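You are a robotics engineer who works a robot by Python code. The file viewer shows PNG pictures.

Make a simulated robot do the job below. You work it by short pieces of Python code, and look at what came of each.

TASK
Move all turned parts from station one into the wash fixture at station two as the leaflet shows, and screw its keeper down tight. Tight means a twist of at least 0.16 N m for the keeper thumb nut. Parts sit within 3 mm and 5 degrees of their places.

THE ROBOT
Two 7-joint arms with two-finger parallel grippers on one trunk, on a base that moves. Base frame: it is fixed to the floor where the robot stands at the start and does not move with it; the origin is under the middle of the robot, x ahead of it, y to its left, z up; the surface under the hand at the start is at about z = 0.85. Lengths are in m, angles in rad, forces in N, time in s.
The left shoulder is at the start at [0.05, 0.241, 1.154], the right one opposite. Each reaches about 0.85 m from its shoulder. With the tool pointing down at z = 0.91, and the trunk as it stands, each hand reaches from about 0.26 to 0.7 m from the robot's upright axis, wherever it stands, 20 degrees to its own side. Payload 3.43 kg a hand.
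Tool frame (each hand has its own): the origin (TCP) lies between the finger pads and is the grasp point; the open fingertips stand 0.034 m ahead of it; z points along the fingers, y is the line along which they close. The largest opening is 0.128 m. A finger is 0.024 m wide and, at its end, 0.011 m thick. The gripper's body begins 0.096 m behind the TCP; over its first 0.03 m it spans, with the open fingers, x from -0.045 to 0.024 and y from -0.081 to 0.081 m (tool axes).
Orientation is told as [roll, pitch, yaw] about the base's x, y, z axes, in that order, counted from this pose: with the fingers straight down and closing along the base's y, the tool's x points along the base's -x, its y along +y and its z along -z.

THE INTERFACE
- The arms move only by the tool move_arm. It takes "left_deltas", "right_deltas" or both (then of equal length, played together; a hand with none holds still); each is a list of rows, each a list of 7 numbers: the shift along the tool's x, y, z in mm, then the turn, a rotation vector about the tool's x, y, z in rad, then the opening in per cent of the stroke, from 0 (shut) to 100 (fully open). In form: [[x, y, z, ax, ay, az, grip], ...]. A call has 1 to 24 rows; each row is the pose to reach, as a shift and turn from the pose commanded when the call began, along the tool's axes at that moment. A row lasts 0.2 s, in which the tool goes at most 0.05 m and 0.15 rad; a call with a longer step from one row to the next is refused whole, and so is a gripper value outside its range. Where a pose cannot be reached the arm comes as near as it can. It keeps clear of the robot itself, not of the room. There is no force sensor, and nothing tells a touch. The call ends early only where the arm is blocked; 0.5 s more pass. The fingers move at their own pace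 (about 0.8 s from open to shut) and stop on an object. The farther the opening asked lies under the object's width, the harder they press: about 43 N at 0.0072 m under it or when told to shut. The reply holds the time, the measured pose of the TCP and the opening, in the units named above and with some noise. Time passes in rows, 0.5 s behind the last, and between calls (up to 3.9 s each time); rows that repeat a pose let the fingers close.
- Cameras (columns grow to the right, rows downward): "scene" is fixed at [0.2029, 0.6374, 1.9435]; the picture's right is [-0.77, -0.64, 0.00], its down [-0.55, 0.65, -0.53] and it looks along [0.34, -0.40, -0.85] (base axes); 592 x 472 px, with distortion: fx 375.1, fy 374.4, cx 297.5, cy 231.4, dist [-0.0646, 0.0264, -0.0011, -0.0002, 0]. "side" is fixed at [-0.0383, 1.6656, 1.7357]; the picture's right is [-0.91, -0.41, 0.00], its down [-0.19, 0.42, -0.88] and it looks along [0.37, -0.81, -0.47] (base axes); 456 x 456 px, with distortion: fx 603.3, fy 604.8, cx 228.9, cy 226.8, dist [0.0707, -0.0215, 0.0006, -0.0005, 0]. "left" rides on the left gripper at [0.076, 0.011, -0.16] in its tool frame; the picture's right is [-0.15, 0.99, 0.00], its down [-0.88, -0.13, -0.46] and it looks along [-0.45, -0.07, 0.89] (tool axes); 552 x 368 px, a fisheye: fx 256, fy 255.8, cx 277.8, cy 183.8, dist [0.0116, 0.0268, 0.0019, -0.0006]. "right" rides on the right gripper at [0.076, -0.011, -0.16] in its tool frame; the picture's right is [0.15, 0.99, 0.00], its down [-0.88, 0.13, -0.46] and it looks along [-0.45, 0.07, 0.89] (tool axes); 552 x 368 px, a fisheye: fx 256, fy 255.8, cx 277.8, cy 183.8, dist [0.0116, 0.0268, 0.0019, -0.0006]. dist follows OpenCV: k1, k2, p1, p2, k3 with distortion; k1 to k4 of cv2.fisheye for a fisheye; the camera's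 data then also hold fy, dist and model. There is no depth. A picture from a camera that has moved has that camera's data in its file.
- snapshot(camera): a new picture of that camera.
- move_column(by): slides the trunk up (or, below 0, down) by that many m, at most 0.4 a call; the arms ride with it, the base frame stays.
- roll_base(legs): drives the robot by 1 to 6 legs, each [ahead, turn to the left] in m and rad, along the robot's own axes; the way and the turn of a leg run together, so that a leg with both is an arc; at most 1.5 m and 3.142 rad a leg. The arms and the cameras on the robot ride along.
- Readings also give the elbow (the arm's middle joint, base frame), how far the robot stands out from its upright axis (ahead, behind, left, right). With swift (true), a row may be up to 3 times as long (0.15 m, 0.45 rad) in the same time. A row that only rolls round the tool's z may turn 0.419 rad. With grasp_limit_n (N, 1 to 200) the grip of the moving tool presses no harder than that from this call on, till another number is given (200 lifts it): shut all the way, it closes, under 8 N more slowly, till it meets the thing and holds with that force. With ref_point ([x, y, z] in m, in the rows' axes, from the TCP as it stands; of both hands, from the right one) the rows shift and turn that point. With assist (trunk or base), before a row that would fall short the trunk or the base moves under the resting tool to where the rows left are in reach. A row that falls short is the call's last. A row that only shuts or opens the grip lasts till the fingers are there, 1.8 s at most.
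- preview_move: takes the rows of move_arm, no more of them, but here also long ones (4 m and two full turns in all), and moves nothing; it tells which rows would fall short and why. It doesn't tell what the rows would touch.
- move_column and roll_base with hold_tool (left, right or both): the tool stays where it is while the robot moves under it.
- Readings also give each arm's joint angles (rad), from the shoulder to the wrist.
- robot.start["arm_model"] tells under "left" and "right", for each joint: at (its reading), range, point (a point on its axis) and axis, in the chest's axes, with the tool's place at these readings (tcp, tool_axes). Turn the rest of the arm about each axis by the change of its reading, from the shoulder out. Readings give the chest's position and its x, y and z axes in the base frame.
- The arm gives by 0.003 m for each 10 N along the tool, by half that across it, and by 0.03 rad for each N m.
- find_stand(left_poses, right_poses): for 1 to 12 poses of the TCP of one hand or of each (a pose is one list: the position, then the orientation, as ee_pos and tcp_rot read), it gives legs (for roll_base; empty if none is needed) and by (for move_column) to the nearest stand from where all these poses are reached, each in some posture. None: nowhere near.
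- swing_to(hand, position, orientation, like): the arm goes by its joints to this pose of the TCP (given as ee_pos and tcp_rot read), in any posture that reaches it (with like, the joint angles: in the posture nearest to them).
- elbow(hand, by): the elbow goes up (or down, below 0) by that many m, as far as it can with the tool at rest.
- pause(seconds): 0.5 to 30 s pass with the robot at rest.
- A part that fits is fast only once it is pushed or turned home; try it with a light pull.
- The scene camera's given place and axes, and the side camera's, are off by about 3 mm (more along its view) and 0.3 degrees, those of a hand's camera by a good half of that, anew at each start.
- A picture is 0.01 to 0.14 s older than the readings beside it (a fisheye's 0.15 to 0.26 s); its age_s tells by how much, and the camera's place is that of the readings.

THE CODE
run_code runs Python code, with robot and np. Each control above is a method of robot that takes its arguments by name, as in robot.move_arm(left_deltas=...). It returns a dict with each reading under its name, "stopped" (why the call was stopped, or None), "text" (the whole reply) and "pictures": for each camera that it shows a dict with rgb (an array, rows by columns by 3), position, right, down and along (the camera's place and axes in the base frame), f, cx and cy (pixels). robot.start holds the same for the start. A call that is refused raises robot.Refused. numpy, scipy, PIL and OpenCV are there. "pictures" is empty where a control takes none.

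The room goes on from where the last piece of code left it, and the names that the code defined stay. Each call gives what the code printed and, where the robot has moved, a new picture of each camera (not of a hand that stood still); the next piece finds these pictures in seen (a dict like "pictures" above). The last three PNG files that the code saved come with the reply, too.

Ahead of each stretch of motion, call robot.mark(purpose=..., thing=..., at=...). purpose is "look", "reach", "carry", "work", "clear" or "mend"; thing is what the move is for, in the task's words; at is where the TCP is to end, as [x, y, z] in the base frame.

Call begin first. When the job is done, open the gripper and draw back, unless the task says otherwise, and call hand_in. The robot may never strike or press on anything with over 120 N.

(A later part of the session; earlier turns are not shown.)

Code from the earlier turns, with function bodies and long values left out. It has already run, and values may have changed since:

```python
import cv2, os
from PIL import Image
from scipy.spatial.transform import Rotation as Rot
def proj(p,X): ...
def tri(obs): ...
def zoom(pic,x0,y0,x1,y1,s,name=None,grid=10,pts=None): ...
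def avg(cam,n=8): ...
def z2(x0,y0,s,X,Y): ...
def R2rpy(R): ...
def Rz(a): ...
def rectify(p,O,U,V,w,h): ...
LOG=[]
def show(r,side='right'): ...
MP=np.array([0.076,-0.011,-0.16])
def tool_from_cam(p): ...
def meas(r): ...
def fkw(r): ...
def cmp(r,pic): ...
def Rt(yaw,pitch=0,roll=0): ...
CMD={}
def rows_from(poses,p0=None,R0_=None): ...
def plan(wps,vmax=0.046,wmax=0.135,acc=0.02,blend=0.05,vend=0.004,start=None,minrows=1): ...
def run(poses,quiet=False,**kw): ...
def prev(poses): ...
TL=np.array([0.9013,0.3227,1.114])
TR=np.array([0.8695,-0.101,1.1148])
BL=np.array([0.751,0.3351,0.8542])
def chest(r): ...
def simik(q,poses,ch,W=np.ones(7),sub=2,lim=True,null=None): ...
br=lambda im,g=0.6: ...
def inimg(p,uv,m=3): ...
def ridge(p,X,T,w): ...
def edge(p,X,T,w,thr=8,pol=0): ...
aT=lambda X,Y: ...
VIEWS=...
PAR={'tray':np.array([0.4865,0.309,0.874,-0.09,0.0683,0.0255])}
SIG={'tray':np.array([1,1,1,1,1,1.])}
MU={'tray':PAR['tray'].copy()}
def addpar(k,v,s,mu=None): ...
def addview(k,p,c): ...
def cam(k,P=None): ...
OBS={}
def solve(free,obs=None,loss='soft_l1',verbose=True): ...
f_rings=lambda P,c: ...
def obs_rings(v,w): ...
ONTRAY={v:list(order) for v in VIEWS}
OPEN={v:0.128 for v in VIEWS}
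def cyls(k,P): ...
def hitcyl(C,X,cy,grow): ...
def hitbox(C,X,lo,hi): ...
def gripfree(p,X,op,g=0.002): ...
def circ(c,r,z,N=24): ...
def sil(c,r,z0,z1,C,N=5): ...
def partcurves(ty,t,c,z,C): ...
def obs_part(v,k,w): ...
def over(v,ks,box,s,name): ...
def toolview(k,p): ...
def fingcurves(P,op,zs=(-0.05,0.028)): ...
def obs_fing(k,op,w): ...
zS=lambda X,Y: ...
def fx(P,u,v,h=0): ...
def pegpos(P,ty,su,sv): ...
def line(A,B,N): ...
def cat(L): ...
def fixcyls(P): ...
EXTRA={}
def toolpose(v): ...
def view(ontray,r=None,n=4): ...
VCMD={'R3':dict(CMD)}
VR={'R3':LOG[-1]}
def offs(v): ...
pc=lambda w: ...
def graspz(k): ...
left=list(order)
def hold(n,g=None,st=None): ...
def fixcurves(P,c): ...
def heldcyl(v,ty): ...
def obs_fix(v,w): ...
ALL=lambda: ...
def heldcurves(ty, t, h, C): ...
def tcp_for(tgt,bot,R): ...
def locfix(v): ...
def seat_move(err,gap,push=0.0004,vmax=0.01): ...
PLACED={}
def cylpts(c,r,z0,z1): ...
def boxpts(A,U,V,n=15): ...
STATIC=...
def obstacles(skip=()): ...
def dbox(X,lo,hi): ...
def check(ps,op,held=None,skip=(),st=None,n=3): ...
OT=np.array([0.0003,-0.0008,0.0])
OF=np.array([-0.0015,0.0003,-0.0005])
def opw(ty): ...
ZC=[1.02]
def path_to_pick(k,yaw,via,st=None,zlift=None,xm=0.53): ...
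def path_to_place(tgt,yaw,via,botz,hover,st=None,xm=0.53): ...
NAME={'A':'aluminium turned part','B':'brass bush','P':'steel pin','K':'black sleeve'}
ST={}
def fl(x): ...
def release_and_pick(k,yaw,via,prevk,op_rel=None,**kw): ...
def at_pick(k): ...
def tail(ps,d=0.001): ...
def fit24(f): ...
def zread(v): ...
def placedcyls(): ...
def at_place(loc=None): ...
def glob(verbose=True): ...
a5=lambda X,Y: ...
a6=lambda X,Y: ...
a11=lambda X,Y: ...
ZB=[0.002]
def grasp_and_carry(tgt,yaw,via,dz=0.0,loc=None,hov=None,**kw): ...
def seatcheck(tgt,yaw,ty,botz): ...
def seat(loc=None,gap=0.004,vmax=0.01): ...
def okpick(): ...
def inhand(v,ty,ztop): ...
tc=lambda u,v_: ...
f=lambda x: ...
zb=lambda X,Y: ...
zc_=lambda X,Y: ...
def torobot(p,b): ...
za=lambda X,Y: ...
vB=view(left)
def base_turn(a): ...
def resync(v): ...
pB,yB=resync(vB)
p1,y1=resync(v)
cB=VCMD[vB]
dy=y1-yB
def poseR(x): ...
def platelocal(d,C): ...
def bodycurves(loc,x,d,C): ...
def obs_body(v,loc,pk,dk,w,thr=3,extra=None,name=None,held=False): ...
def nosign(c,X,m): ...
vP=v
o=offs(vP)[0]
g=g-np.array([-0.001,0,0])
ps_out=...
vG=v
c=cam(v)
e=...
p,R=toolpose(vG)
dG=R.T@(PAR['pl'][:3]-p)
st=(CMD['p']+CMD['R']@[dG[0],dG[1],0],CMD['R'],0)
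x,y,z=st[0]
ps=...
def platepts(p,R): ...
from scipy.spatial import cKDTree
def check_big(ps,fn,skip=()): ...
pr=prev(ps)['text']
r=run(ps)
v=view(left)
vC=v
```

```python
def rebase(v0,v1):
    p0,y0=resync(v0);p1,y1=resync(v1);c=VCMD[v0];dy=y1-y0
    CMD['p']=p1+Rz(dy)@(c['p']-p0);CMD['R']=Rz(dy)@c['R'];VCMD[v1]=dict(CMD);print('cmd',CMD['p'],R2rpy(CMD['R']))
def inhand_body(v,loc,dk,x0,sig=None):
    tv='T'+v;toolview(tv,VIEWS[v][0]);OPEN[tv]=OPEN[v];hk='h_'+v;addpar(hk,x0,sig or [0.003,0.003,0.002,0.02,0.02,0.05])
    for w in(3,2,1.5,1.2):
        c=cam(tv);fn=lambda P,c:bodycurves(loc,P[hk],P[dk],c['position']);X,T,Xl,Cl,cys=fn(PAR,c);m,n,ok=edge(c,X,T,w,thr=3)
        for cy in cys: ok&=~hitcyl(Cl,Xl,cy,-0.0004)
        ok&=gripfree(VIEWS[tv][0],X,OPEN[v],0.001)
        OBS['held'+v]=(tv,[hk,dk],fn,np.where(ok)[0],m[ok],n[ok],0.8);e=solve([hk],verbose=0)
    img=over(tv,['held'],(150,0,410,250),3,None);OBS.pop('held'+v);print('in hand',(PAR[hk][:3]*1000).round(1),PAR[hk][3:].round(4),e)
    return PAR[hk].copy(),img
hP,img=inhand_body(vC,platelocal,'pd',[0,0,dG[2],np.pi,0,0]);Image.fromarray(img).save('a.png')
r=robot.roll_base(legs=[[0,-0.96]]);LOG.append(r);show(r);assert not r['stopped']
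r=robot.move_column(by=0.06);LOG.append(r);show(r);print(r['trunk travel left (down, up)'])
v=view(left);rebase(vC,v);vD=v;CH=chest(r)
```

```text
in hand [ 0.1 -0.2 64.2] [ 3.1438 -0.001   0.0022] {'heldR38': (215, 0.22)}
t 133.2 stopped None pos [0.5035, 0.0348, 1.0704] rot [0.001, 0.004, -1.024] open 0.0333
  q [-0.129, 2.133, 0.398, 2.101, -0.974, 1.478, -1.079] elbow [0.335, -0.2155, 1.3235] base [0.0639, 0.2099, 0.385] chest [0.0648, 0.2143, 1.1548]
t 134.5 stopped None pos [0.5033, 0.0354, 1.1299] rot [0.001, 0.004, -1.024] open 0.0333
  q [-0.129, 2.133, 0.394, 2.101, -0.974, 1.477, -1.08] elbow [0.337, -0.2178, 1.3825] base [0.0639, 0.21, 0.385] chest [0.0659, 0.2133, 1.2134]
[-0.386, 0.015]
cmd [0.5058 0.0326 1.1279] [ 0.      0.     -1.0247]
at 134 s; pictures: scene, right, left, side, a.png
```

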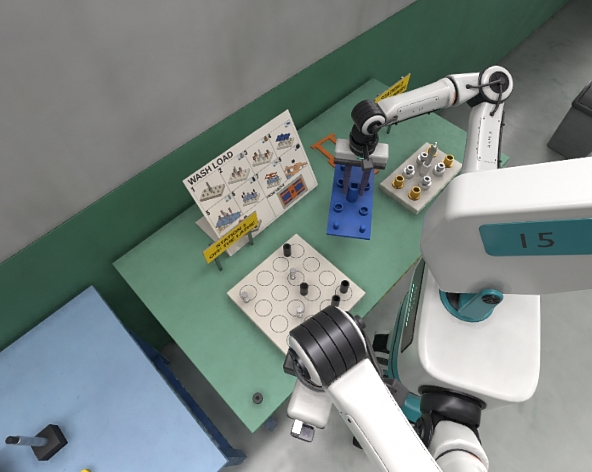

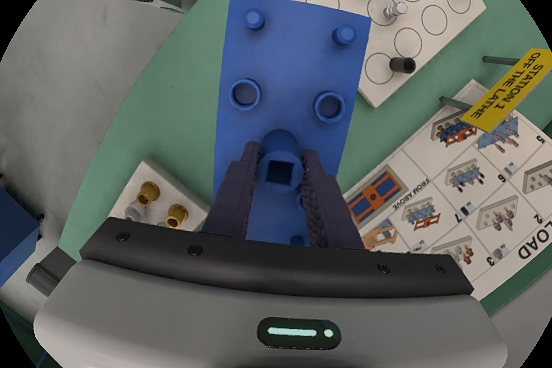

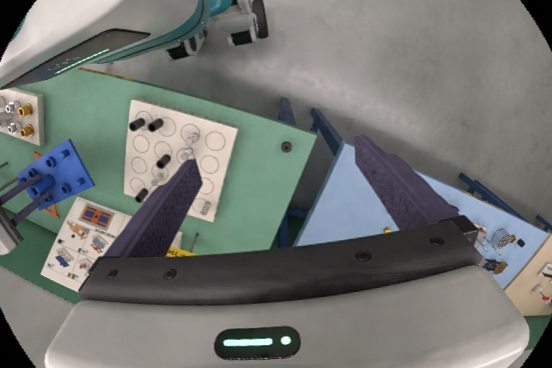

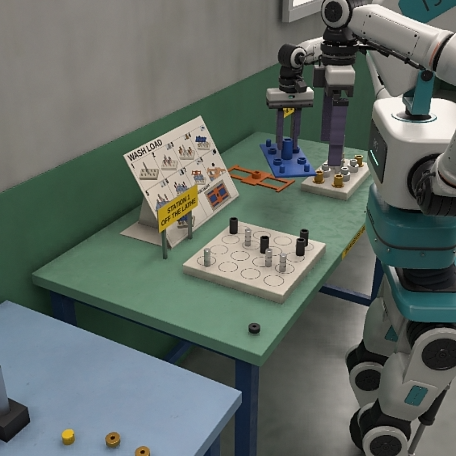

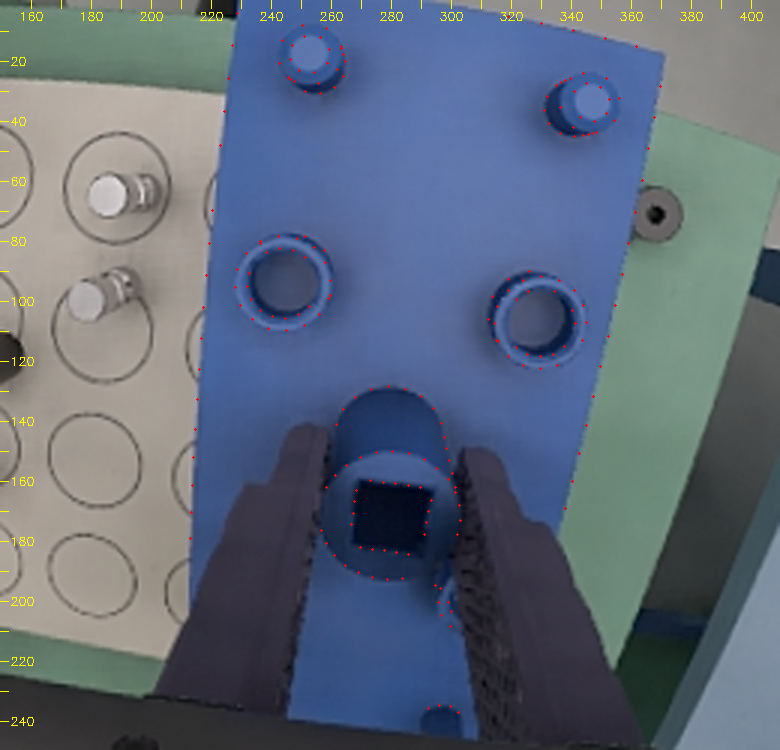

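```python
zoom(br(VIEWS['R5'][0]['rgb'],0.8),315,0,510,150,6,'a.png');zoom(br(VIEWS['R34'][0]['rgb'],0.8),335,105,515,275,5,'b.png')
zoom(br(VIEWS[vC][0]['rgb'],0.7),220,65,360,130,8,'c.png');
```

```text
at 134 s; pictures: a.png, b.png, c.png
```

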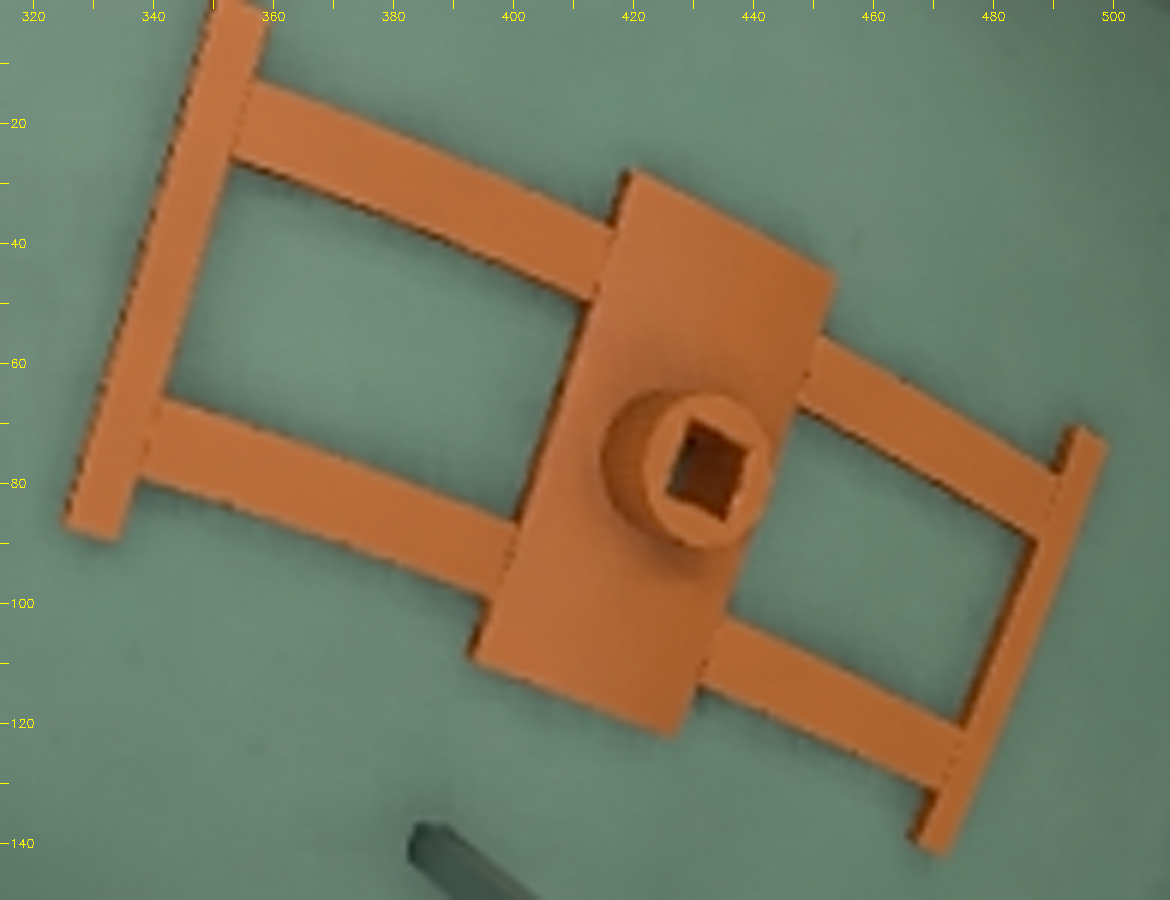

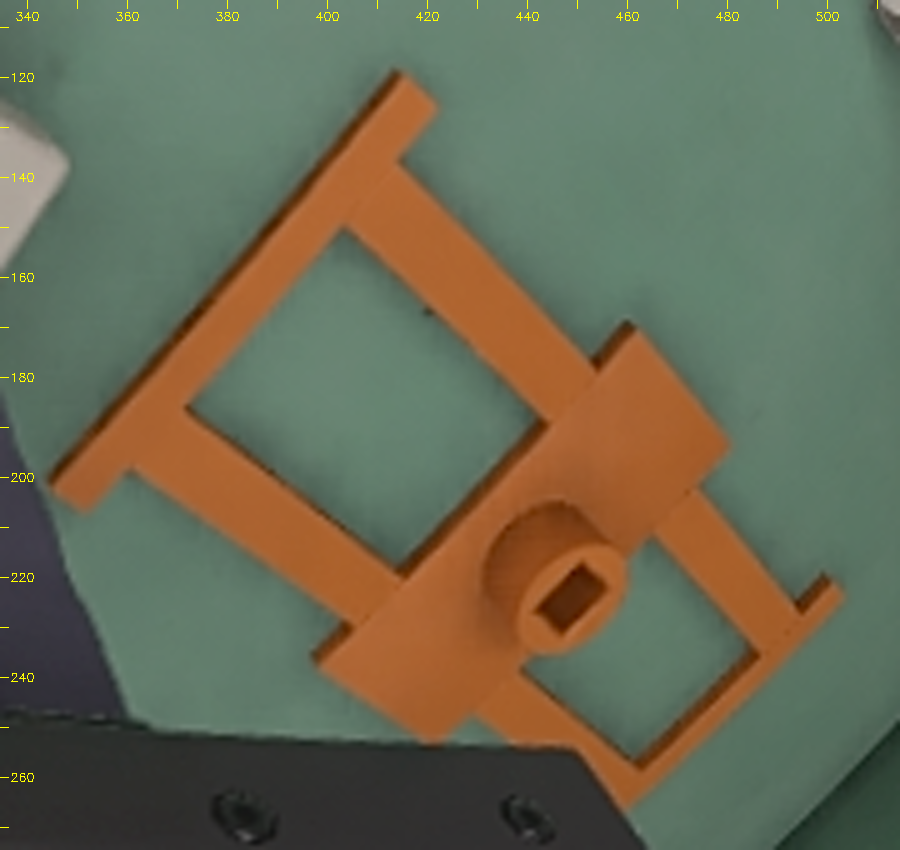

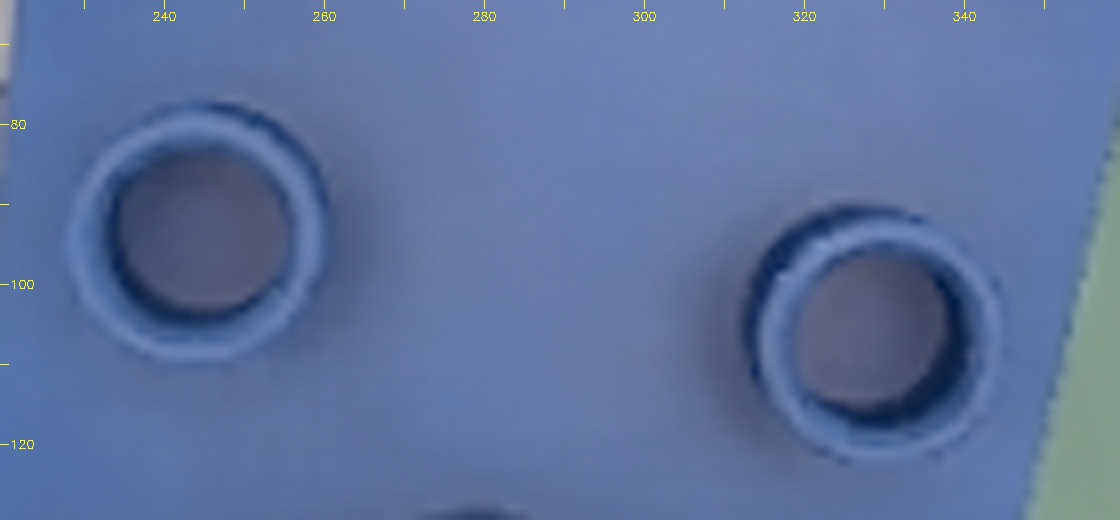

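```python
k5=lambda X,Y:z2(315,0,6,X,Y);k34=lambda X,Y:z2(335,105,5,X,Y)
KP={}
for nm,a,b in [('hub',(708,470),(572,599)),('cp1',(634,168),(638,329)),('cp2',(837,276),(732,443)),('cp3',(474,660),(317,661)),('bar',(118,543),(86,514)),('bar2',(1110,446),(846,594)),('rail in',(165,395),(187,408)),('rail out',(257,77),(400,160))]:
    KP[nm],e=tri([(cam('R5'),k5(*a)),(cam('R34'),k34(*b))]);print(nm,KP[nm],np.abs(e).max())
u=KP['cp2']-KP['cp1'];u2=KP['cp1']-KP['cp3'];yk=np.arctan2(u2[1],u2[0])-np.pi/2;print(yk)
for nm in KP: print(nm,(Rz(-yk)@(KP[nm]-KP['hub'])*1000).round(1))
```

```text
hub [ 0.7098 -0.2443  0.8739] 0.1
cp1 [ 0.6915 -0.18    0.8547] 0.1
cp2 [ 0.752  -0.1906  0.8524] 0.0
cp3 [ 0.6715 -0.298   0.8507] 0.0
bar [ 0.5828 -0.2819  0.8543] 0.1
bar2 [ 0.8549 -0.2091  0.85  ] 0.0
rail in [ 0.5896 -0.2488  0.8544] 0.0
rail out [ 0.603  -0.178   0.8542] 0.0
-0.16826248047938996
hub [0. 0. 0.]
cp1 [-28.8  60.4 -19.2]
cp2 [ 32.5  60.1 -21.6]
cp3 [-28.8 -59.3 -23.3]
bar [-118.9  -58.2  -19.7]
bar2 [137.2  59.1 -24. ]
rail in [-117.7  -24.6  -19.6]
rail out [-116.5   47.6  -19.8]
at 134 s; pictures: none, as the robot has not moved
```

```python
addpar('kp',[0.7098,-0.2443,0.854,0,0,-0.168],[0.01,0.01,0.003,1e-5,1e-5,0.05])
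addpar('kd',[0.03,0.06,0.025,0.047,0.117,0.131,0.005,0.0168,0.02,0.009],0.002) # centre hx, hy, rail in,out, bar in,out, thick, hub r,h, hole
def keeperlocal(d,C):
    cx,hy,ri,ro,bi,bo,th,hr,hh,ho=d;L=[];side=np.asarray(keeperlocal.C0 if keeperlocal.C0 is not None else C)
    def E(a,b,nrm,N):
        a=np.array([*a,0.]);b=np.array([*b,0.]);m=(a+b)/2;f=np.dot(nrm,(C-m)[:2]);k=np.clip(f/0.004,0,1)
        L.append(line(a-[0,0,th*k],b-[0,0,th*k],N))
    for su in(1,-1):
        E((su*bo,-hy),(su*bo,hy),(su,0),12);E((su*bi,-ri),(su*bi,ri),(-su,0),5);E((su*cx,-ri),(su*cx,ri),(su,0),5)
        for sv in(1,-1):
            E((su*cx,sv*ri),(su*bi,sv*ri),(0,-sv),9);E((su*cx,sv*ro),(su*bi,sv*ro),(0,sv),9);E((su*bi,sv*hy),(su*bo,sv*hy),(0,sv),2)
            E((su*bi,sv*ro),(su*bi,sv*hy),(-su,0),1);E((su*cx,sv*ro),(su*cx,sv*hy),(su,0),1)
    for sv in(1,-1):E((-cx,sv*hy),(cx,sv*hy),(0,sv),7)
    keeperlocal.n=sum(len(l[0]) for l in L)
    q=[0,0];L+=[circ(q,hr,hh,24),circ(q,hr,0,16)]
    cs=[np.array([su*ho,sv*ho,hh]) for su,sv in[(1,1),(-1,1),(-1,-1),(1,-1)]];L+=[line(cs[i],cs[(i+1)%4],4) for i in range(4)]
    return cat(L)+([(np.zeros(2),hr,0,hh)],)
keeperlocal.C0=None
def chroma(p):
    q=dict(p);im=p['rgb'].astype(float);f=(im[...,0]-im[...,1])/(im[...,0]+im[...,1]+20)*200;q['rgb']=np.repeat(f[...,None],3,2);return q
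def keeperedges(c,X,T,w):
    m,n,ok=edge(c,X,T,w,thr=3);m2,n2,ok2=edge(chroma(c),X,T,w,thr=8);N=keeperlocal.n
    m[:N]=m2[:N];ok[:N]=ok2[:N];return m,n,ok
def obs_keeper(v,w,pk='kp',name='kp',occ=None):
    fn=lambda P,c:bodycurves(keeperlocal,P[pk],P['kd'],c['position'])
    c=cam(v);X,T,Xl,Cl,cys=fn(PAR,c);m,n,ok=keeperedges(c,X,T,w)
    for cy in cys: ok&=~hitcyl(Cl,Xl,cy,-0.0004)
    if VIEWS[v][1]=='right': ok&=gripfree(VIEWS[v][0] if v[0]=='T' else c,X,OPEN[v],0.001)&(np.hypot(m[:,0]-278,m[:,1]-184)<280)
    if occ: ok&=occ(c,X)
    OBS[name+v]=(v,[pk,'kd'],fn,np.where(ok)[0],m[ok],n[ok],0.8)
KV=['R5','R6','R8','R11','R13','R17','R18','R20','R21','R29','R30','R32','R34','S3']
for o in list(OBS):
    if OBS[o][0]=='R33':OBS.pop(o)
for w in(2.5,1.5):
    for vv in KV:obs_keeper(vv,w if vv[0]=='R' else 1.2)
    e=solve(['kp','kd'],verbose=0)
glob()
for k in('kp','kd'):print(k,(PAR[k]*1000).round(1))
print(solve(['kp','kd'],verbose=0))
over('R34',['kp'],(335,105,515,275),4,'a.png')
yawP=PAR['fix'][3]-np.pi/2;print(yawP)
ps=tail(plan([([0.525,-0.29,1.128],Rt(yawP),None)],vmax=0.04,acc=0.012));check_big(ps,platepts);pr=prev(ps)['text'];assert 'every row' in pr
prev(ps+plan([([0.43,-0.35,1.128],None,None),([0.43,-0.35,1.005],None,None)],start=ps[-1]))
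r=run(ps);v=view(left);vE=v
```

```text
right [-1.18 -0.05  0.73 -2.25 -1.15 -1.53]
tray [488.29 307.9  878.66 -86.48  67.95  25.31]
fix [ 430.57 -349.34  877.61  -86.08]
fd [ 84.46 149.57  36.01  45.02 107.14   6.9    9.98  20.06  14.9   57.71]
pt [21.83  3.88  6.91  3.  ]
kp [ 709.3 -243.8  854.7    0.    -0.  -184.4]
kd [ 30.4  60.4  26.4  45.5 117.3 130.1   4.3  16.9  19.8   8.7]
{'kpR5': (192, 0.11), 'kpR6': (118, 0.09), 'kpR8': (84, 0.09), 'kpR11': (79, 0.08), 'kpR13': (50, 0.08), 'kpR17': (122, 0.1), 'kpR18': (101, 0.09), 'kpR20': (45, 0.08), 'kpR21': (37, 0.11), 'kpR29': (114, 0.14), 'kpR30': (118, 0.08), 'kpR32': (184, 0.09), 'kpR34': (166, 0.11), 'kpS3': (176, 0.14)}
-1.6568765845691988
big clear [('post', 32, 11), ('sign2', 69, 6), ('A1', 138, 10), ('A4', 138, 6)]
13 rows; every row is in reach
20 rows; every row is in reach
t 137.3 stopped None pos [0.5225, -0.2859, 1.1295] rot [0.002, 0.002, -1.659] open 0.0333
  q [0.745, 2.107, -0.731, 1.566, -1.183, 1.653, -1.454] elbow [0.2209, -0.2772, 1.3318] base [0.0639, 0.2099, 0.385] chest [0.0656, 0.2131, 1.2139]
at 137 s; pictures: scene, right, side, a.png
```

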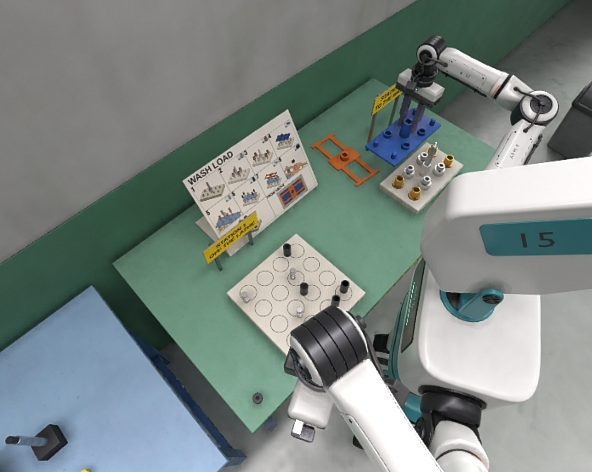

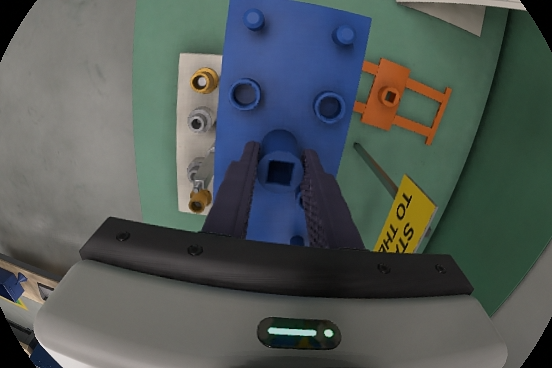

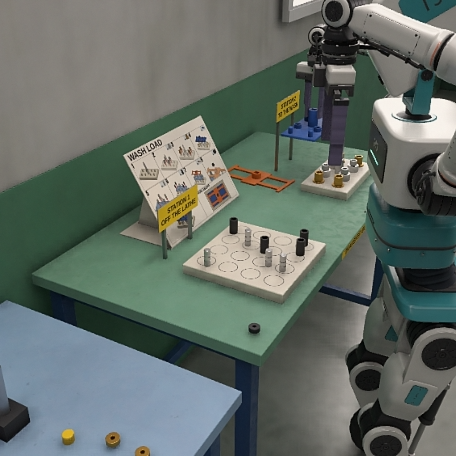

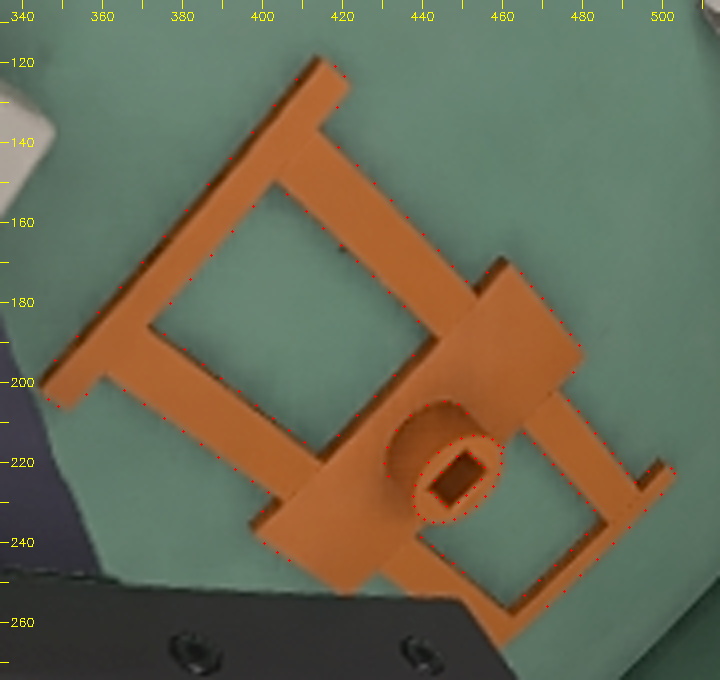

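```python
def notheld(v,hx=0.134,hy=0.064,z=0.064):
    def f(c,X):
        tp,tR=tool_from_cam(c);return ~hitbox(MP,(X-tp)@tR,[-hx,-hy,z-0.002],[hx,hy,z+0.008])
    return f
def filt(o,f):
    v,ks,fn,idx,m,n,sg=OBS[o];c=cam(v);k=f(c,fn(PAR,c)[0][idx]);OBS[o]=(v,ks,fn,idx[k],m[k],n[k],sg)
def locplate(v,fixture=True,keeper=True):
    SIG['v'+v]=np.array([0.0012]*3+[0.002]*3);EXTRA[v]=placedcyls()
    for w in(2.5,1.5,1.2):
        if fixture:obs_fix(v,w);filt('fix'+v,notheld(v))
        if keeper:obs_keeper(v,w,occ=lambda c,X:notheld(v)(c,X)&~hitbox(c['position'],X,[0.635,-0.545,1.05],[0.675,-0.30,1.145]))
        e=solve(['v'+v],verbose=2 if w<1.3 else 0)
    print(e)
locplate(vE);print(offs(vE))
c=cam(vE);post=fx(PAR,0,0)
pts=np.vstack([proj(c,circ(post,0.004,post[2]+0.1608,12)[0]),proj(c,OBS['fix'+vE][2](PAR,c)[0][OBS['fix'+vE][3]])])
a=zoom(br(VIEWS[vE][0]['rgb'],0.8),165,45,245,225,5,None,pts=pts);b=over(vE,['kp'],(345,45,460,225),5,None);Image.fromarray(np.hstack([a,b])).save('a.png')
hP,img=inhand_body(vE,platelocal,'pd',hP)
```

```text
vR40 [ 0.65 -0.67  0.79  0.7  -0.3   0.02] +- [0.71 0.69 0.42 1.57 1.32 1.08]
{'fixR40': (37, 0.16), 'kpR40': (139, 0.14)}
(array([-0.0024,  0.0053,  0.0004]), array([ 0.0036, -0.0029, -0.0006]))
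in hand [ 0.3 -0.3 63.8] [3.1461 0.0016 0.0011] {'heldR40': (217, 0.27)}
at 137 s; pictures: a.png
```

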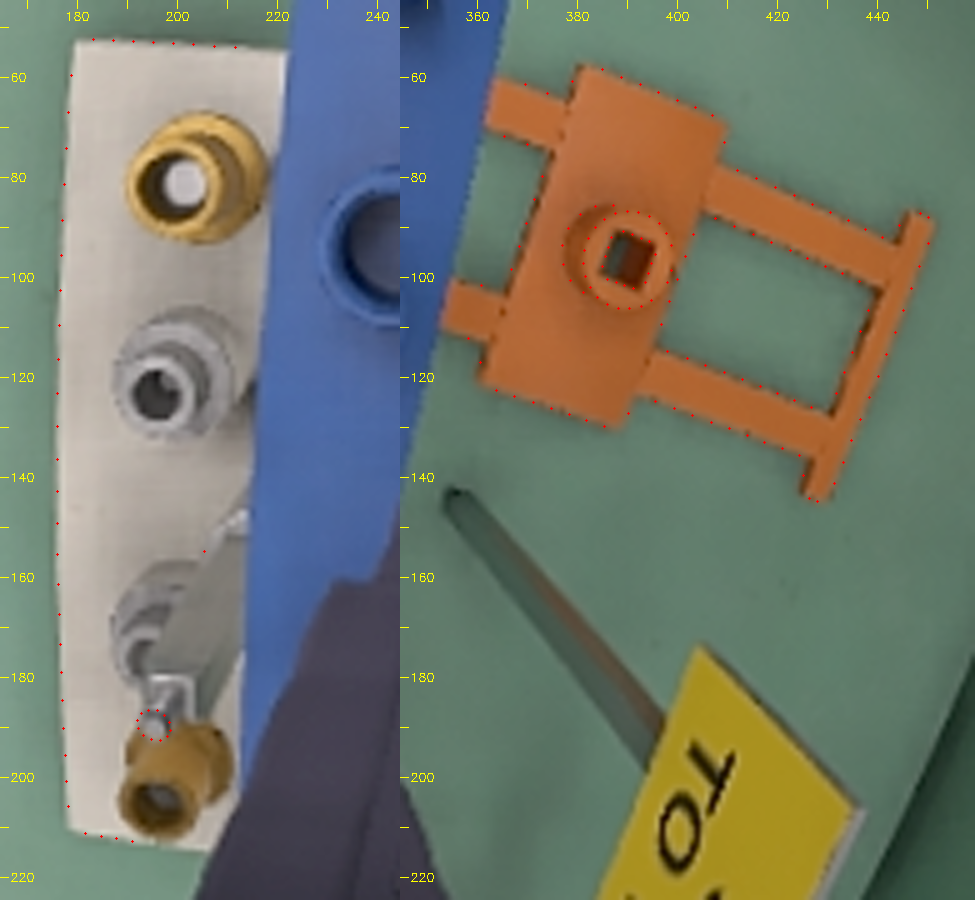

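```python
o=np.array([-0.0024,0.0045,0.0004]);tgt=np.r_[post[:2],1.116]-Rt(yawP)@[hP[0],hP[1],0]-o
ps=tail(plan([(tgt+[0.01,0.006,0.008],Rt(yawP),None),(tgt,None,None)],vmax=0.03,acc=0.008));r=run(ps)
v=view(left);vF=v;locplate(v,fixture=False);hP,img=inhand_body(v,platelocal,'pd',hP)
def platepose(v,h):
    p,R=toolpose(v);return p+R@h[:3],R@poseR(h)
pp_,Rp_=platepose(v,hP);print('plate - post',(pp_-post)*1000,Rot.from_matrix(Rp_).as_euler('xyz'),offs(v));cmp(r,VIEWS[v][0])
```

```text
t 139.3 stopped None pos [0.4297, -0.3527, 1.1172] rot [0.001, 0.0, -1.657] open 0.0333
  q [0.97, 2.334, -1.056, 1.621, -1.168, 1.602, -1.7] elbow [0.1407, -0.2711, 1.34] base [0.0639, 0.2099, 0.385] chest [0.0657, 0.2131, 1.2139]
vR41 [ 1.19 -0.01  1.09 -0.49 -0.89  0.85] +- [0.68 0.78 0.81 1.62 1.39 1.44]
{'kpR41': (194, 0.13)}
in hand [ 0.3 -0.3 63.9] [3.1459 0.0017 0.0013] {'heldR41': (211, 0.27)}
plate - post [  0.1359  -1.4646 176.0346] [ 0.0055 -0.0021  1.4863] (array([-0.0022,  0.003 ,  0.002 ]), array([0.0004, 0.0011, 0.003 ]))
   cam [ 0.43   -0.3507  1.1185] [-0.0009  0.0009 -1.6528]
   read [ 0.4297 -0.3527  1.1172] [ 0.001  0.    -1.657]
   fk [ 0.4301 -0.3534  1.1169] [-0.0006 -0.0008 -1.6582]
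at 139 s; pictures: scene, right, side
```

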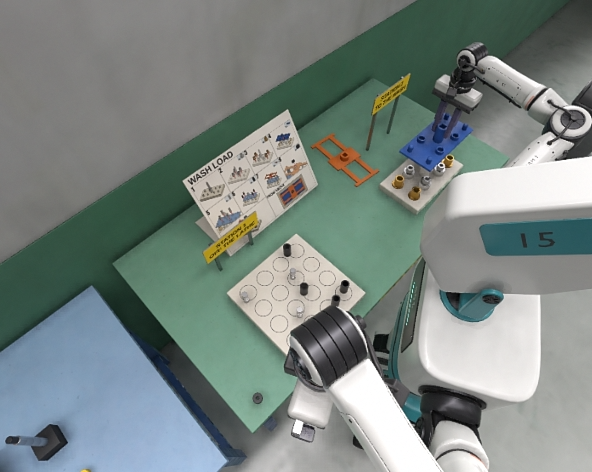

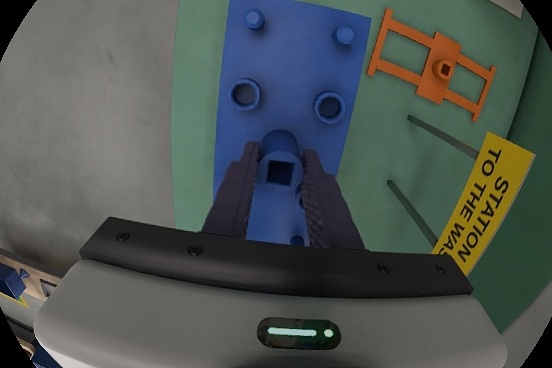

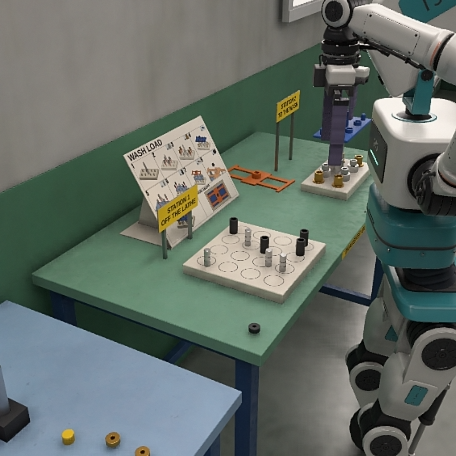

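```python
p0=CMD['p'].copy();q=p0+[0,0.002,0]
ps=tail(plan([(q-[0,0,0.004],None,None),(q-[0,0,0.039],None,None)],vmax=0.008,blend=0.002,vend=0.002));r=run(ps)
v=view(left);locplate(v,fixture=False);h2,img=inhand_body(v,platelocal,'pd',hP)
pp_,Rp_=platepose(v,h2);print('plate - post',(pp_-post)*1000,Rot.from_matrix(Rp_).as_euler('xyz'),offs(v));cmp(r,VIEWS[v][0])
```

```text
t 141.0 stopped None pos [0.4304, -0.3513, 1.0775] rot [0.001, 0.0, -1.657] open 0.0333
  q [1.007, 2.327, -1.171, 1.679, -1.201, 1.501, -1.682] elbow [0.1407, -0.2703, 1.329] base [0.0639, 0.21, 0.385] chest [0.0657, 0.2131, 1.2138]
vR42 [ 0.6  -0.72  0.49  0.36 -0.32 -0.14] +- [0.61 0.73 0.77 1.65 1.38 1.41]
{'kpR42': (193, 0.11)}
in hand [ 0.3 -0.3 63.9] [3.1449 0.002  0.0009] {'heldR42': (214, 0.26)}
plate - post [ -0.0904   0.0784 135.9755] [ 0.0031 -0.0026  1.4851] (array([-0.0025,  0.0026,  0.0009]), array([ 0.0006, -0.0002,  0.0013]))
   cam [ 0.4302 -0.3501  1.0783] [ 0.0006  0.0003 -1.6555]
   read [ 0.4304 -0.3513  1.0775] [ 0.001  0.    -1.657]
   fk [ 0.4295 -0.3522  1.0772] [ 0.0009 -0.0007 -1.6595]
at 141 s; pictures: scene, right, side
```

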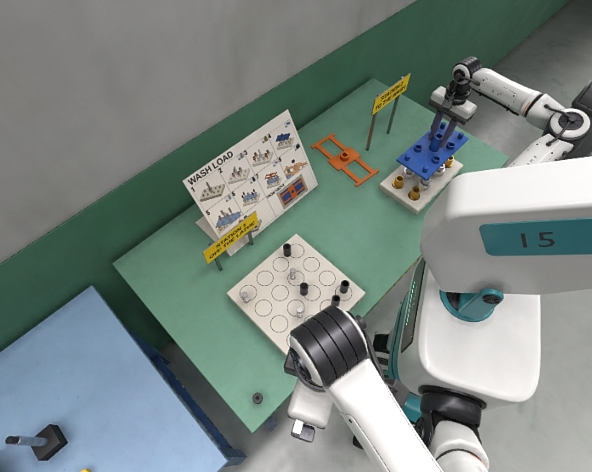

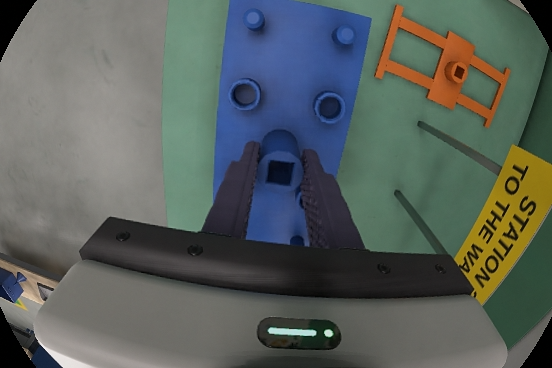

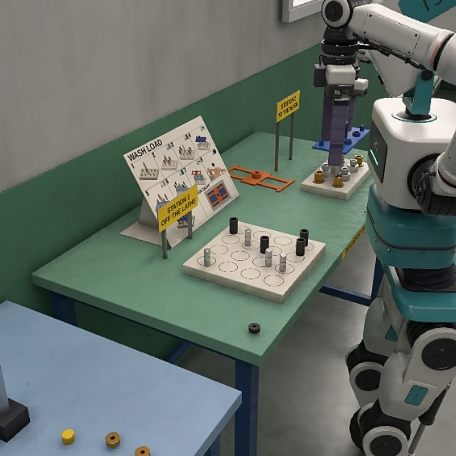

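```python
p0=CMD['p'].copy()
ps=tail(plan([(p0-[0,0,0.075],None,None)],vmax=0.012,acc=0.004,vend=0.002));r=run(ps)
v=view(left);locplate(v,fixture=False);h2,img=inhand_body(v,platelocal,'pd',hP)
pp_,Rp_=platepose(v,h2);print('plate - post',(pp_-post)*1000,Rot.from_matrix(Rp_).as_euler('xyz'),offs(v));cmp(r,VIEWS[v][0]);print(CMD['p'])
a=zoom(avg('side'),295,120,375,205,6);b=zoom(avg('scene'),380,130,465,215,6);Image.fromarray(np.hstack([a,b])).save('a.png')
```

```text
t 143.5 stopped None pos [0.4316, -0.3499, 1.0065] rot [0.003, -0.001, -1.659] open 0.0333
  q [1.051, 2.281, -1.365, 1.726, -1.269, 1.326, -1.656] elbow [0.1449, -0.2808, 1.3091] base [0.0639, 0.2099, 0.385] chest [0.0657, 0.2139, 1.2127]
vR43 [ 0.64 -0.65  0.86  0.08 -0.46 -0.89] +- [0.52 0.65 0.7  1.7  1.37 1.38]
{'kpR43': (185, 0.1)}
in hand [ 0.3 -0.3 64.1] [ 3.1466 -0.0016  0.0019] {'heldR43': (207, 0.28)}
plate - post [ 0.3088  0.6387 64.6455] [0.0044 0.0039 1.4833] (array([-0.0021,  0.0033,  0.0047]), array([-0.0023, -0.0004,  0.0004]))
   cam [ 0.4306 -0.3491  1.0074] [ 0.0014 -0.0022 -1.6571]
   read [ 0.4316 -0.3499  1.0065] [ 0.003 -0.001 -1.659]
   fk [ 0.4321 -0.3508  1.0076] [ 0.0038 -0.0023 -1.6586]
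[ 0.4333 -0.3522  1.0016]
at 143 s; pictures: scene, right, side, a.png
```

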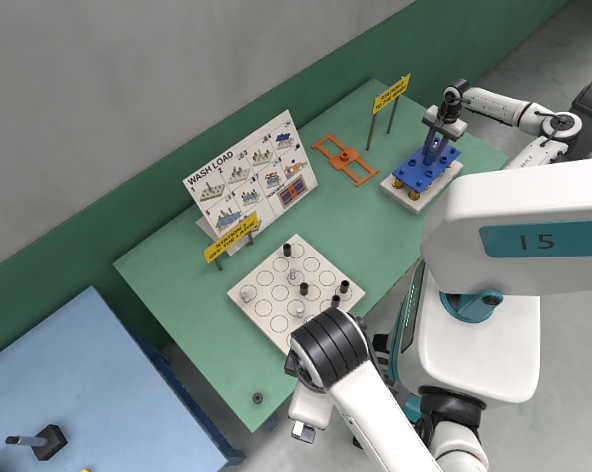

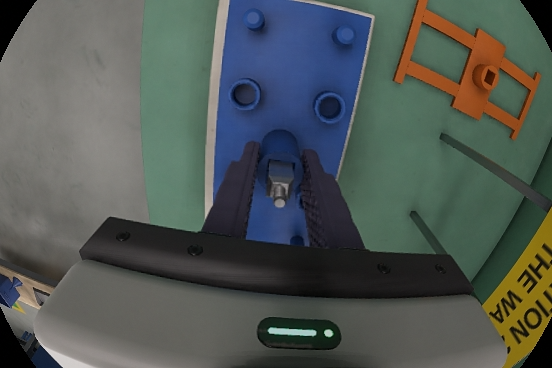

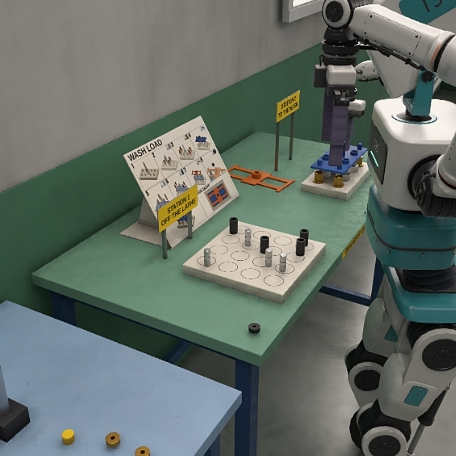

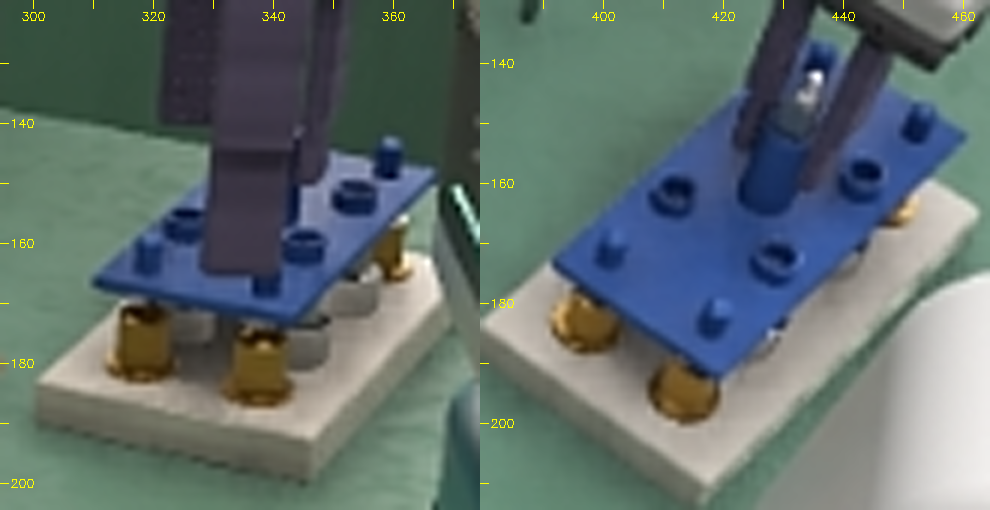

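```python
vS=v;ims=[]
for k in('P1','P2','P3','P4'):
    best=None
    for vv in VIEWS:
        if vv[0]!='R' or k not in ONTRAY.get(vv,[]):continue
        c=cam(vv);X=np.array([[*PAR[k],0.879],[*PAR[k],0.929]]);uv=proj(c,X)
        if not(inimg(c,uv,15).all() and gripfree(c,X,OPEN[vv],0.008).all() and np.hypot(*(uv-[278,184]).T).max()<265):continue
        L=np.linalg.norm(uv[0]-uv[1])
        if best is None or L>best[0]:best=(L,vv)
    c=cam(best[1]);d=np.r_[PAR[k]-c['position'][:2],0];d/=np.linalg.norm(d);s=np.cross(d,[0,0,1])
    im=rectify(c,np.r_[PAR[k],0.939]-d*0.008-s*0.015,s*0.03,[0,0,-0.07],180,420);im=br(im,0.8).copy()
    for z in range(0,51,10):cv2.line(im,(0,(60-z)*6),(10,(60-z)*6),(255,0,0),1)
    ims.append(im);print(k,best)
c=cam(vG);im=rectify(c,TL+0.0*(TR-TL)+0.4*(BL-TL),0.25*(TR-TL),0.3*(BL-TL),490,420)
Image.fromarray(np.hstack(ims+[br(im,0.8)])).save('a.png')
```

```text
P1 (np.float64(35.87747619846751), 'R16')
P2 (np.float64(34.69867065201008), 'R22')
P3 (np.float64(34.9638978261673), 'R25')
P4 (np.float64(38.1506352686832), 'R31')
at 143 s; pictures: a.png
```

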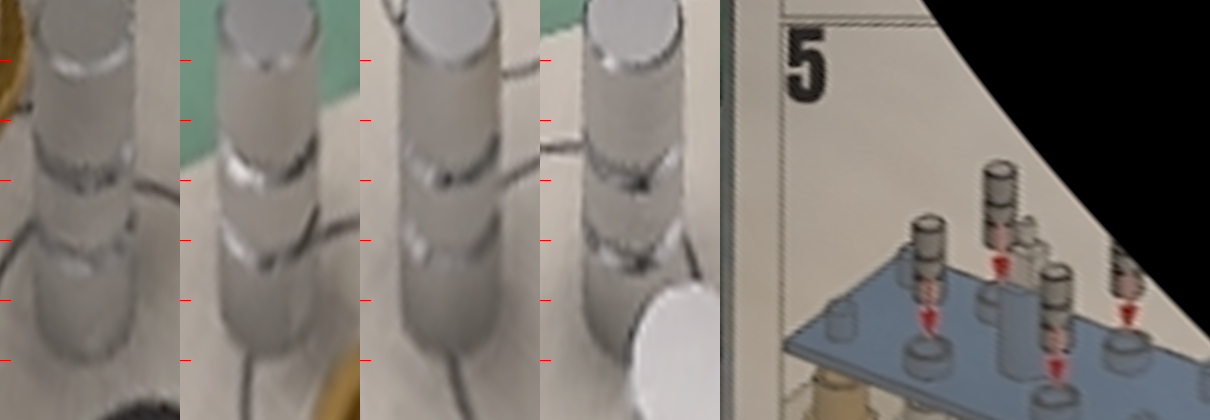

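```python
CMD['p']=CMD['p']+np.array([-0.0006,0.0027,0.0012])
addpar('pf',np.r_[pp_,0,0,1.4847],[0.001,0.001,0.001,0.004,0.004,0.03])
def plpos(u,v_,h=0,P=None): x=(P or PAR)['pf'];return x[:3]+poseR(x)@[u,v_,h]
# socket / peg by fixture signs (su across, sv along); the plate's u runs along +y, its v along -x
def sockpos(su,sv): d=PAR['pd'];return plpos(sv*d[2],-su*d[3])
def ppegpos(su,sv): d=PAR['pd'];return plpos(sv*d[4],-su*d[3])
def plateobs():
    d=PAR['pd'];L=[boxpts(plpos(-d[0],-d[1]),plpos(d[0],-d[1])-plpos(-d[0],-d[1]),plpos(-d[0],d[1])-plpos(-d[0],-d[1]),20)];z=PAR['pf'][2]
    return {'plate':L[0],'hub':cylpts(plpos(0,0),0.017,z,z+0.059)}
STATIC.update(plateobs());print(sockpos(1,-1),ppegpos(-1,1))
LOWER=dict(PLACED);PLACED={}
def path_to_pick(k,yaw,via,st=None,zlift=None,xm=0.53):
    st=st or (CMD['p'],CMD['R'],CMD['g']);g=np.r_[PAR[k],graspz(k)]-OT;op=pc(opw(k[0]));zc=ZC[0]
    w=[(np.r_[st[0][:2],zlift or zc],st[1],st[2])]+[(np.r_[x[:2],x[2] if len(x)>2 else zc],None,st[2]) for x in via]+[(np.array([xm,-0.04,1.05]),None,op),(np.r_[g[:2],1.025],Rt(yaw),op),(g,None,op)]
    return fit24(lambda vm,ac:plan(w,start=st,blend=0.04,vmax=vm,acc=ac))
def path_to_place(tgt,yaw,via,botz,hover,st=None,xm=0.53):
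    st=st or (CMD['p'],CMD['R'],0);Rp=Rt(yaw);s=np.array(tgt)+[0,0,botz+hover]-OF;zc=ZC[0]
    w=[(np.r_[st[0][:2],1.035],st[1],0),(np.array([xm,-0.04,1.06]),None,0)]+[(np.r_[x[:2],x[2] if len(x)>2 else zc],None,0) for x in via]+[(np.r_[s[:2],max(zc-0.005,s[2]+0.03)],Rp,0),(s,None,0)]
    return fit24(lambda vm,ac:plan(w,start=st,blend=0.04,vmax=vm,acc=ac))
ZC[0]=1.085;NAME['b']='blue plate'
st=(CMD['p'],CMD['R'],pc(0.05));ps=path_to_pick('P1',0.0,[(0.436,-0.28)],st,zlift=1.06,xm=0.52);check(ps,0.05,skip=['P1','hub'],st=st);prev(ps)
ps2=path_to_place(sockpos(1,-1),-1.66,[(0.495,-0.33)],0.066,0.021,st=ps[-1],xm=0.53);check(ps2,0.016,'P',skip=['P1'],st=ps[-1]);prev(ps+ps2)
print(simik(LOG[-1]['right_joint angles'],ps+ps2,chest(LOG[-1]))[::3].round(2))
```

```text
[ 0.4628 -0.3965  0.9423] [ 0.4043 -0.2394  0.9423]
clear: [(('finger', 'post'), 11), (('finger', 'plate'), 32), (('finger', 'K2'), 33)]
20 rows; every row is in reach
clear: [(('finger', 'hub'), 21), (('part', 'plate'), 21), (('finger', 'post'), 25)]
41 rows; every row is in reach
[[ 1.04  2.29 -1.33  1.72 -1.26  1.36 -1.66  0.  ]
 [ 1.    2.31 -1.04  1.95 -1.19  1.51 -1.62  0.  ]
 [ 0.88  2.02 -0.79  2.13 -1.26  1.54 -1.47  0.  ]
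 [ 0.83  1.35 -0.49  2.15 -1.51  1.94 -1.32  0.  ]
 [ 1.19  0.9  -0.89  2.05 -1.62  2.   -1.34  0.  ]
 [ 1.28  0.5  -1.07  1.78 -1.76  1.96 -1.59  0.  ]
 [ 1.17  0.5  -1.15  1.75 -1.89  1.83 -1.62  0.  ]
 [ 1.25  0.48 -1.1   1.75 -1.81  1.92 -1.6   0.  ]
 [ 1.26  0.8  -0.96  1.98 -1.63  2.   -1.39  0.  ]
 [ 1.15  1.26 -0.82  2.1  -1.5   1.94 -1.35  0.  ]
 [ 1.07  1.74 -0.82  2.05 -1.38  1.75 -1.48  0.  ]
 [ 1.09  2.03 -0.97  1.83 -1.33  1.66 -1.63  0.  ]
 [ 1.09  2.12 -1.09  1.48 -1.33  1.65 -1.75  0.  ]
 [ 1.14  2.13 -1.29  1.43 -1.34  1.51 -1.77  0.  ]]
at 143 s; pictures: scene, side
```

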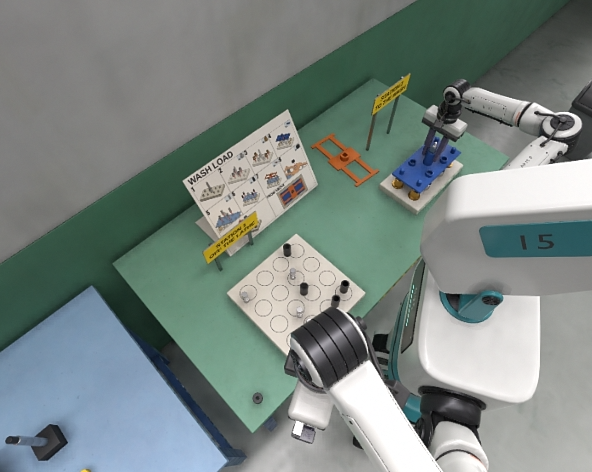

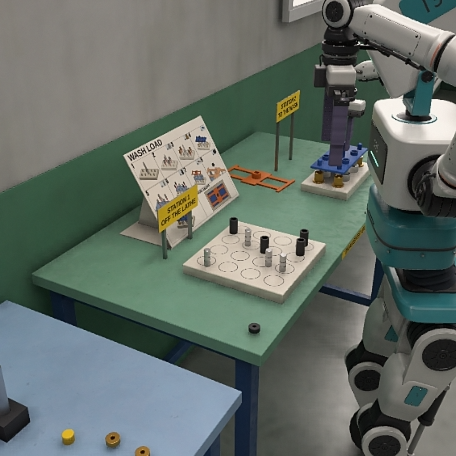

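```python
def release_and_pick(k,yaw,via,prevk,op_rel=None,ease=0.0,skip=(),**kw):
    op=op_rel or opw(prevk[0]);st=(CMD['p']+[0,0,ease],CMD['R'],pc(op))
    ps=path_to_pick(k,yaw,via,st,**kw);d=check(ps,max(op,opw(k[0])),skip=[prevk,k,*skip],st=st);assert d>0.005 and len(ps)<=24,(d,len(ps))
    pr=robot.preview_move(right_deltas=rows_from(ps))['text'];assert 'every row' in pr,pr
    robot.mark(purpose='clear',thing=NAME.get(prevk[0],prevk),at=fl(st[0]))
    run(([(st[0],st[1],0)] if ease else [])+[st],quiet=True)
    robot.mark(purpose='reach',thing=NAME[k[0]],at=fl(ps[-1][0]))
    r=run(ps);return at_pick(k)
def notplate(c,X):
    x=PAR['pf'];R=poseR(x);d=PAR['pd'];C=R.T@(c['position']-x[:3])
    return ~hitbox(C,(X-x[:3])@R,[-d[0]-0.003,-d[1]-0.003,-0.007],[d[0]+0.003,d[1]+0.003,0.002])
def locpl(v):
    SIG['v'+v]=np.array([0.001]*3+[0.0015]*3);EXTRA[v]=EXTRA[v]+[(fx(PAR,0,0),0.0115,1.0,1.04)]
    for o in list(OBS):
        if o.startswith('pf'):OBS.pop(o)
    MU['pf']=PAR['pf'].copy()
    for w in(2.5,1.5,1.2):
        obs_body(v,platelocal,'pf','pd',w);obs_keeper(v,w,occ=notplate);obs_fix(v,w);filt('fix'+v,notplate)
        e=solve(['v'+v,'pf'],verbose=0)
    x=PAR['pf'];print('plate',((x[:3]-fx(PAR,0,0))*1000).round(1),np.degrees([x[3],x[4],x[5]-PAR['fix'][3]-np.pi/2]).round(2))
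    ST['tgt']=ST['tf']();return e
ZB[0]=0.0005
v=release_and_pick('P1',0.0,[(0.436,-0.28)],'blue',op_rel=0.05,ease=0.0035,skip=['hub'],zlift=1.06,xm=0.52);okpick()
ST['tf']=lambda:sockpos(1,-1)
v=grasp_and_carry(ST['tf'](),-1.66,[(0.495,-0.33)],loc=locpl,hov=0.02,xm=0.53)
def showpl(v):
    c=cam(v);a=zoom(br(VIEWS[v][0]['rgb'],0.7),170,20,390,240,3,None,pts=proj(c,OBS['pf'+v][2](PAR,c)[0][OBS['pf'+v][3]]))
    t=ST['tgt'];b=zoom(br(VIEWS[v][0]['rgb'],0.7),250,115,305,170,6,None,pts=proj(c,circ(t,PAR['pd'][5],t[2]+PAR['pd'][7],24)[0]))
    Image.fromarray(np.hstack([a,np.vstack([b,cv2.resize(ST['img'],(330,330))])])).save('a.png')
showpl(v)
```

```text
clear: [(('finger', 'post'), 11), (('finger', 'K2'), 33), (('finger', 'plate'), 36)]
t 148.7 stopped None pos [0.5264, 0.2773, 0.9451] rot [0.004, 0.001, 0.0] open 0.0314
  q [1.407, 0.55, -1.463, 1.751, -1.703, 1.613, -1.569] elbow [0.5051, -0.025, 1.1698] base [0.0639, 0.2099, 0.385] chest [0.0641, 0.2141, 1.2143]
R44 {'ringsR44': (434, 0.08), 'P1R44': (33, 0.33)} moved [-0.1  0.2] top in tool [-1.2 -4.1 16.7] offs [-1.   3.4  0.7]
Traceback (most recent call last):
  File "code64", line 24, in <module>
    v=release_and_pick('P1',0.0,[(0.436,-0.28)],'blue',op_rel=0.05,ease=0.0035,skip=['hub'],zlift=1.06,xm=0.52);okpick()
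                                                                                                                ~~~~~~^^
  File "code41", line 2, in okpick
    def okpick(): assert np.abs(ST['d'][:2]).max()<0.004 and abs(ST['d'][2]-(0.034-GZ[ST['k'][0]]))<0.004,ST['d']
                         ^^^^^^^^^^^^^^^^^^^^^^^^^^^^^^^^^^^^^^^^^^^^^^^^^^^^^^^^^^^^^^^^^^^^^^^^^^^^^^^^
AssertionError: [-0.0012 -0.0041  0.0167]
at 149 s; pictures: scene, right, side
```

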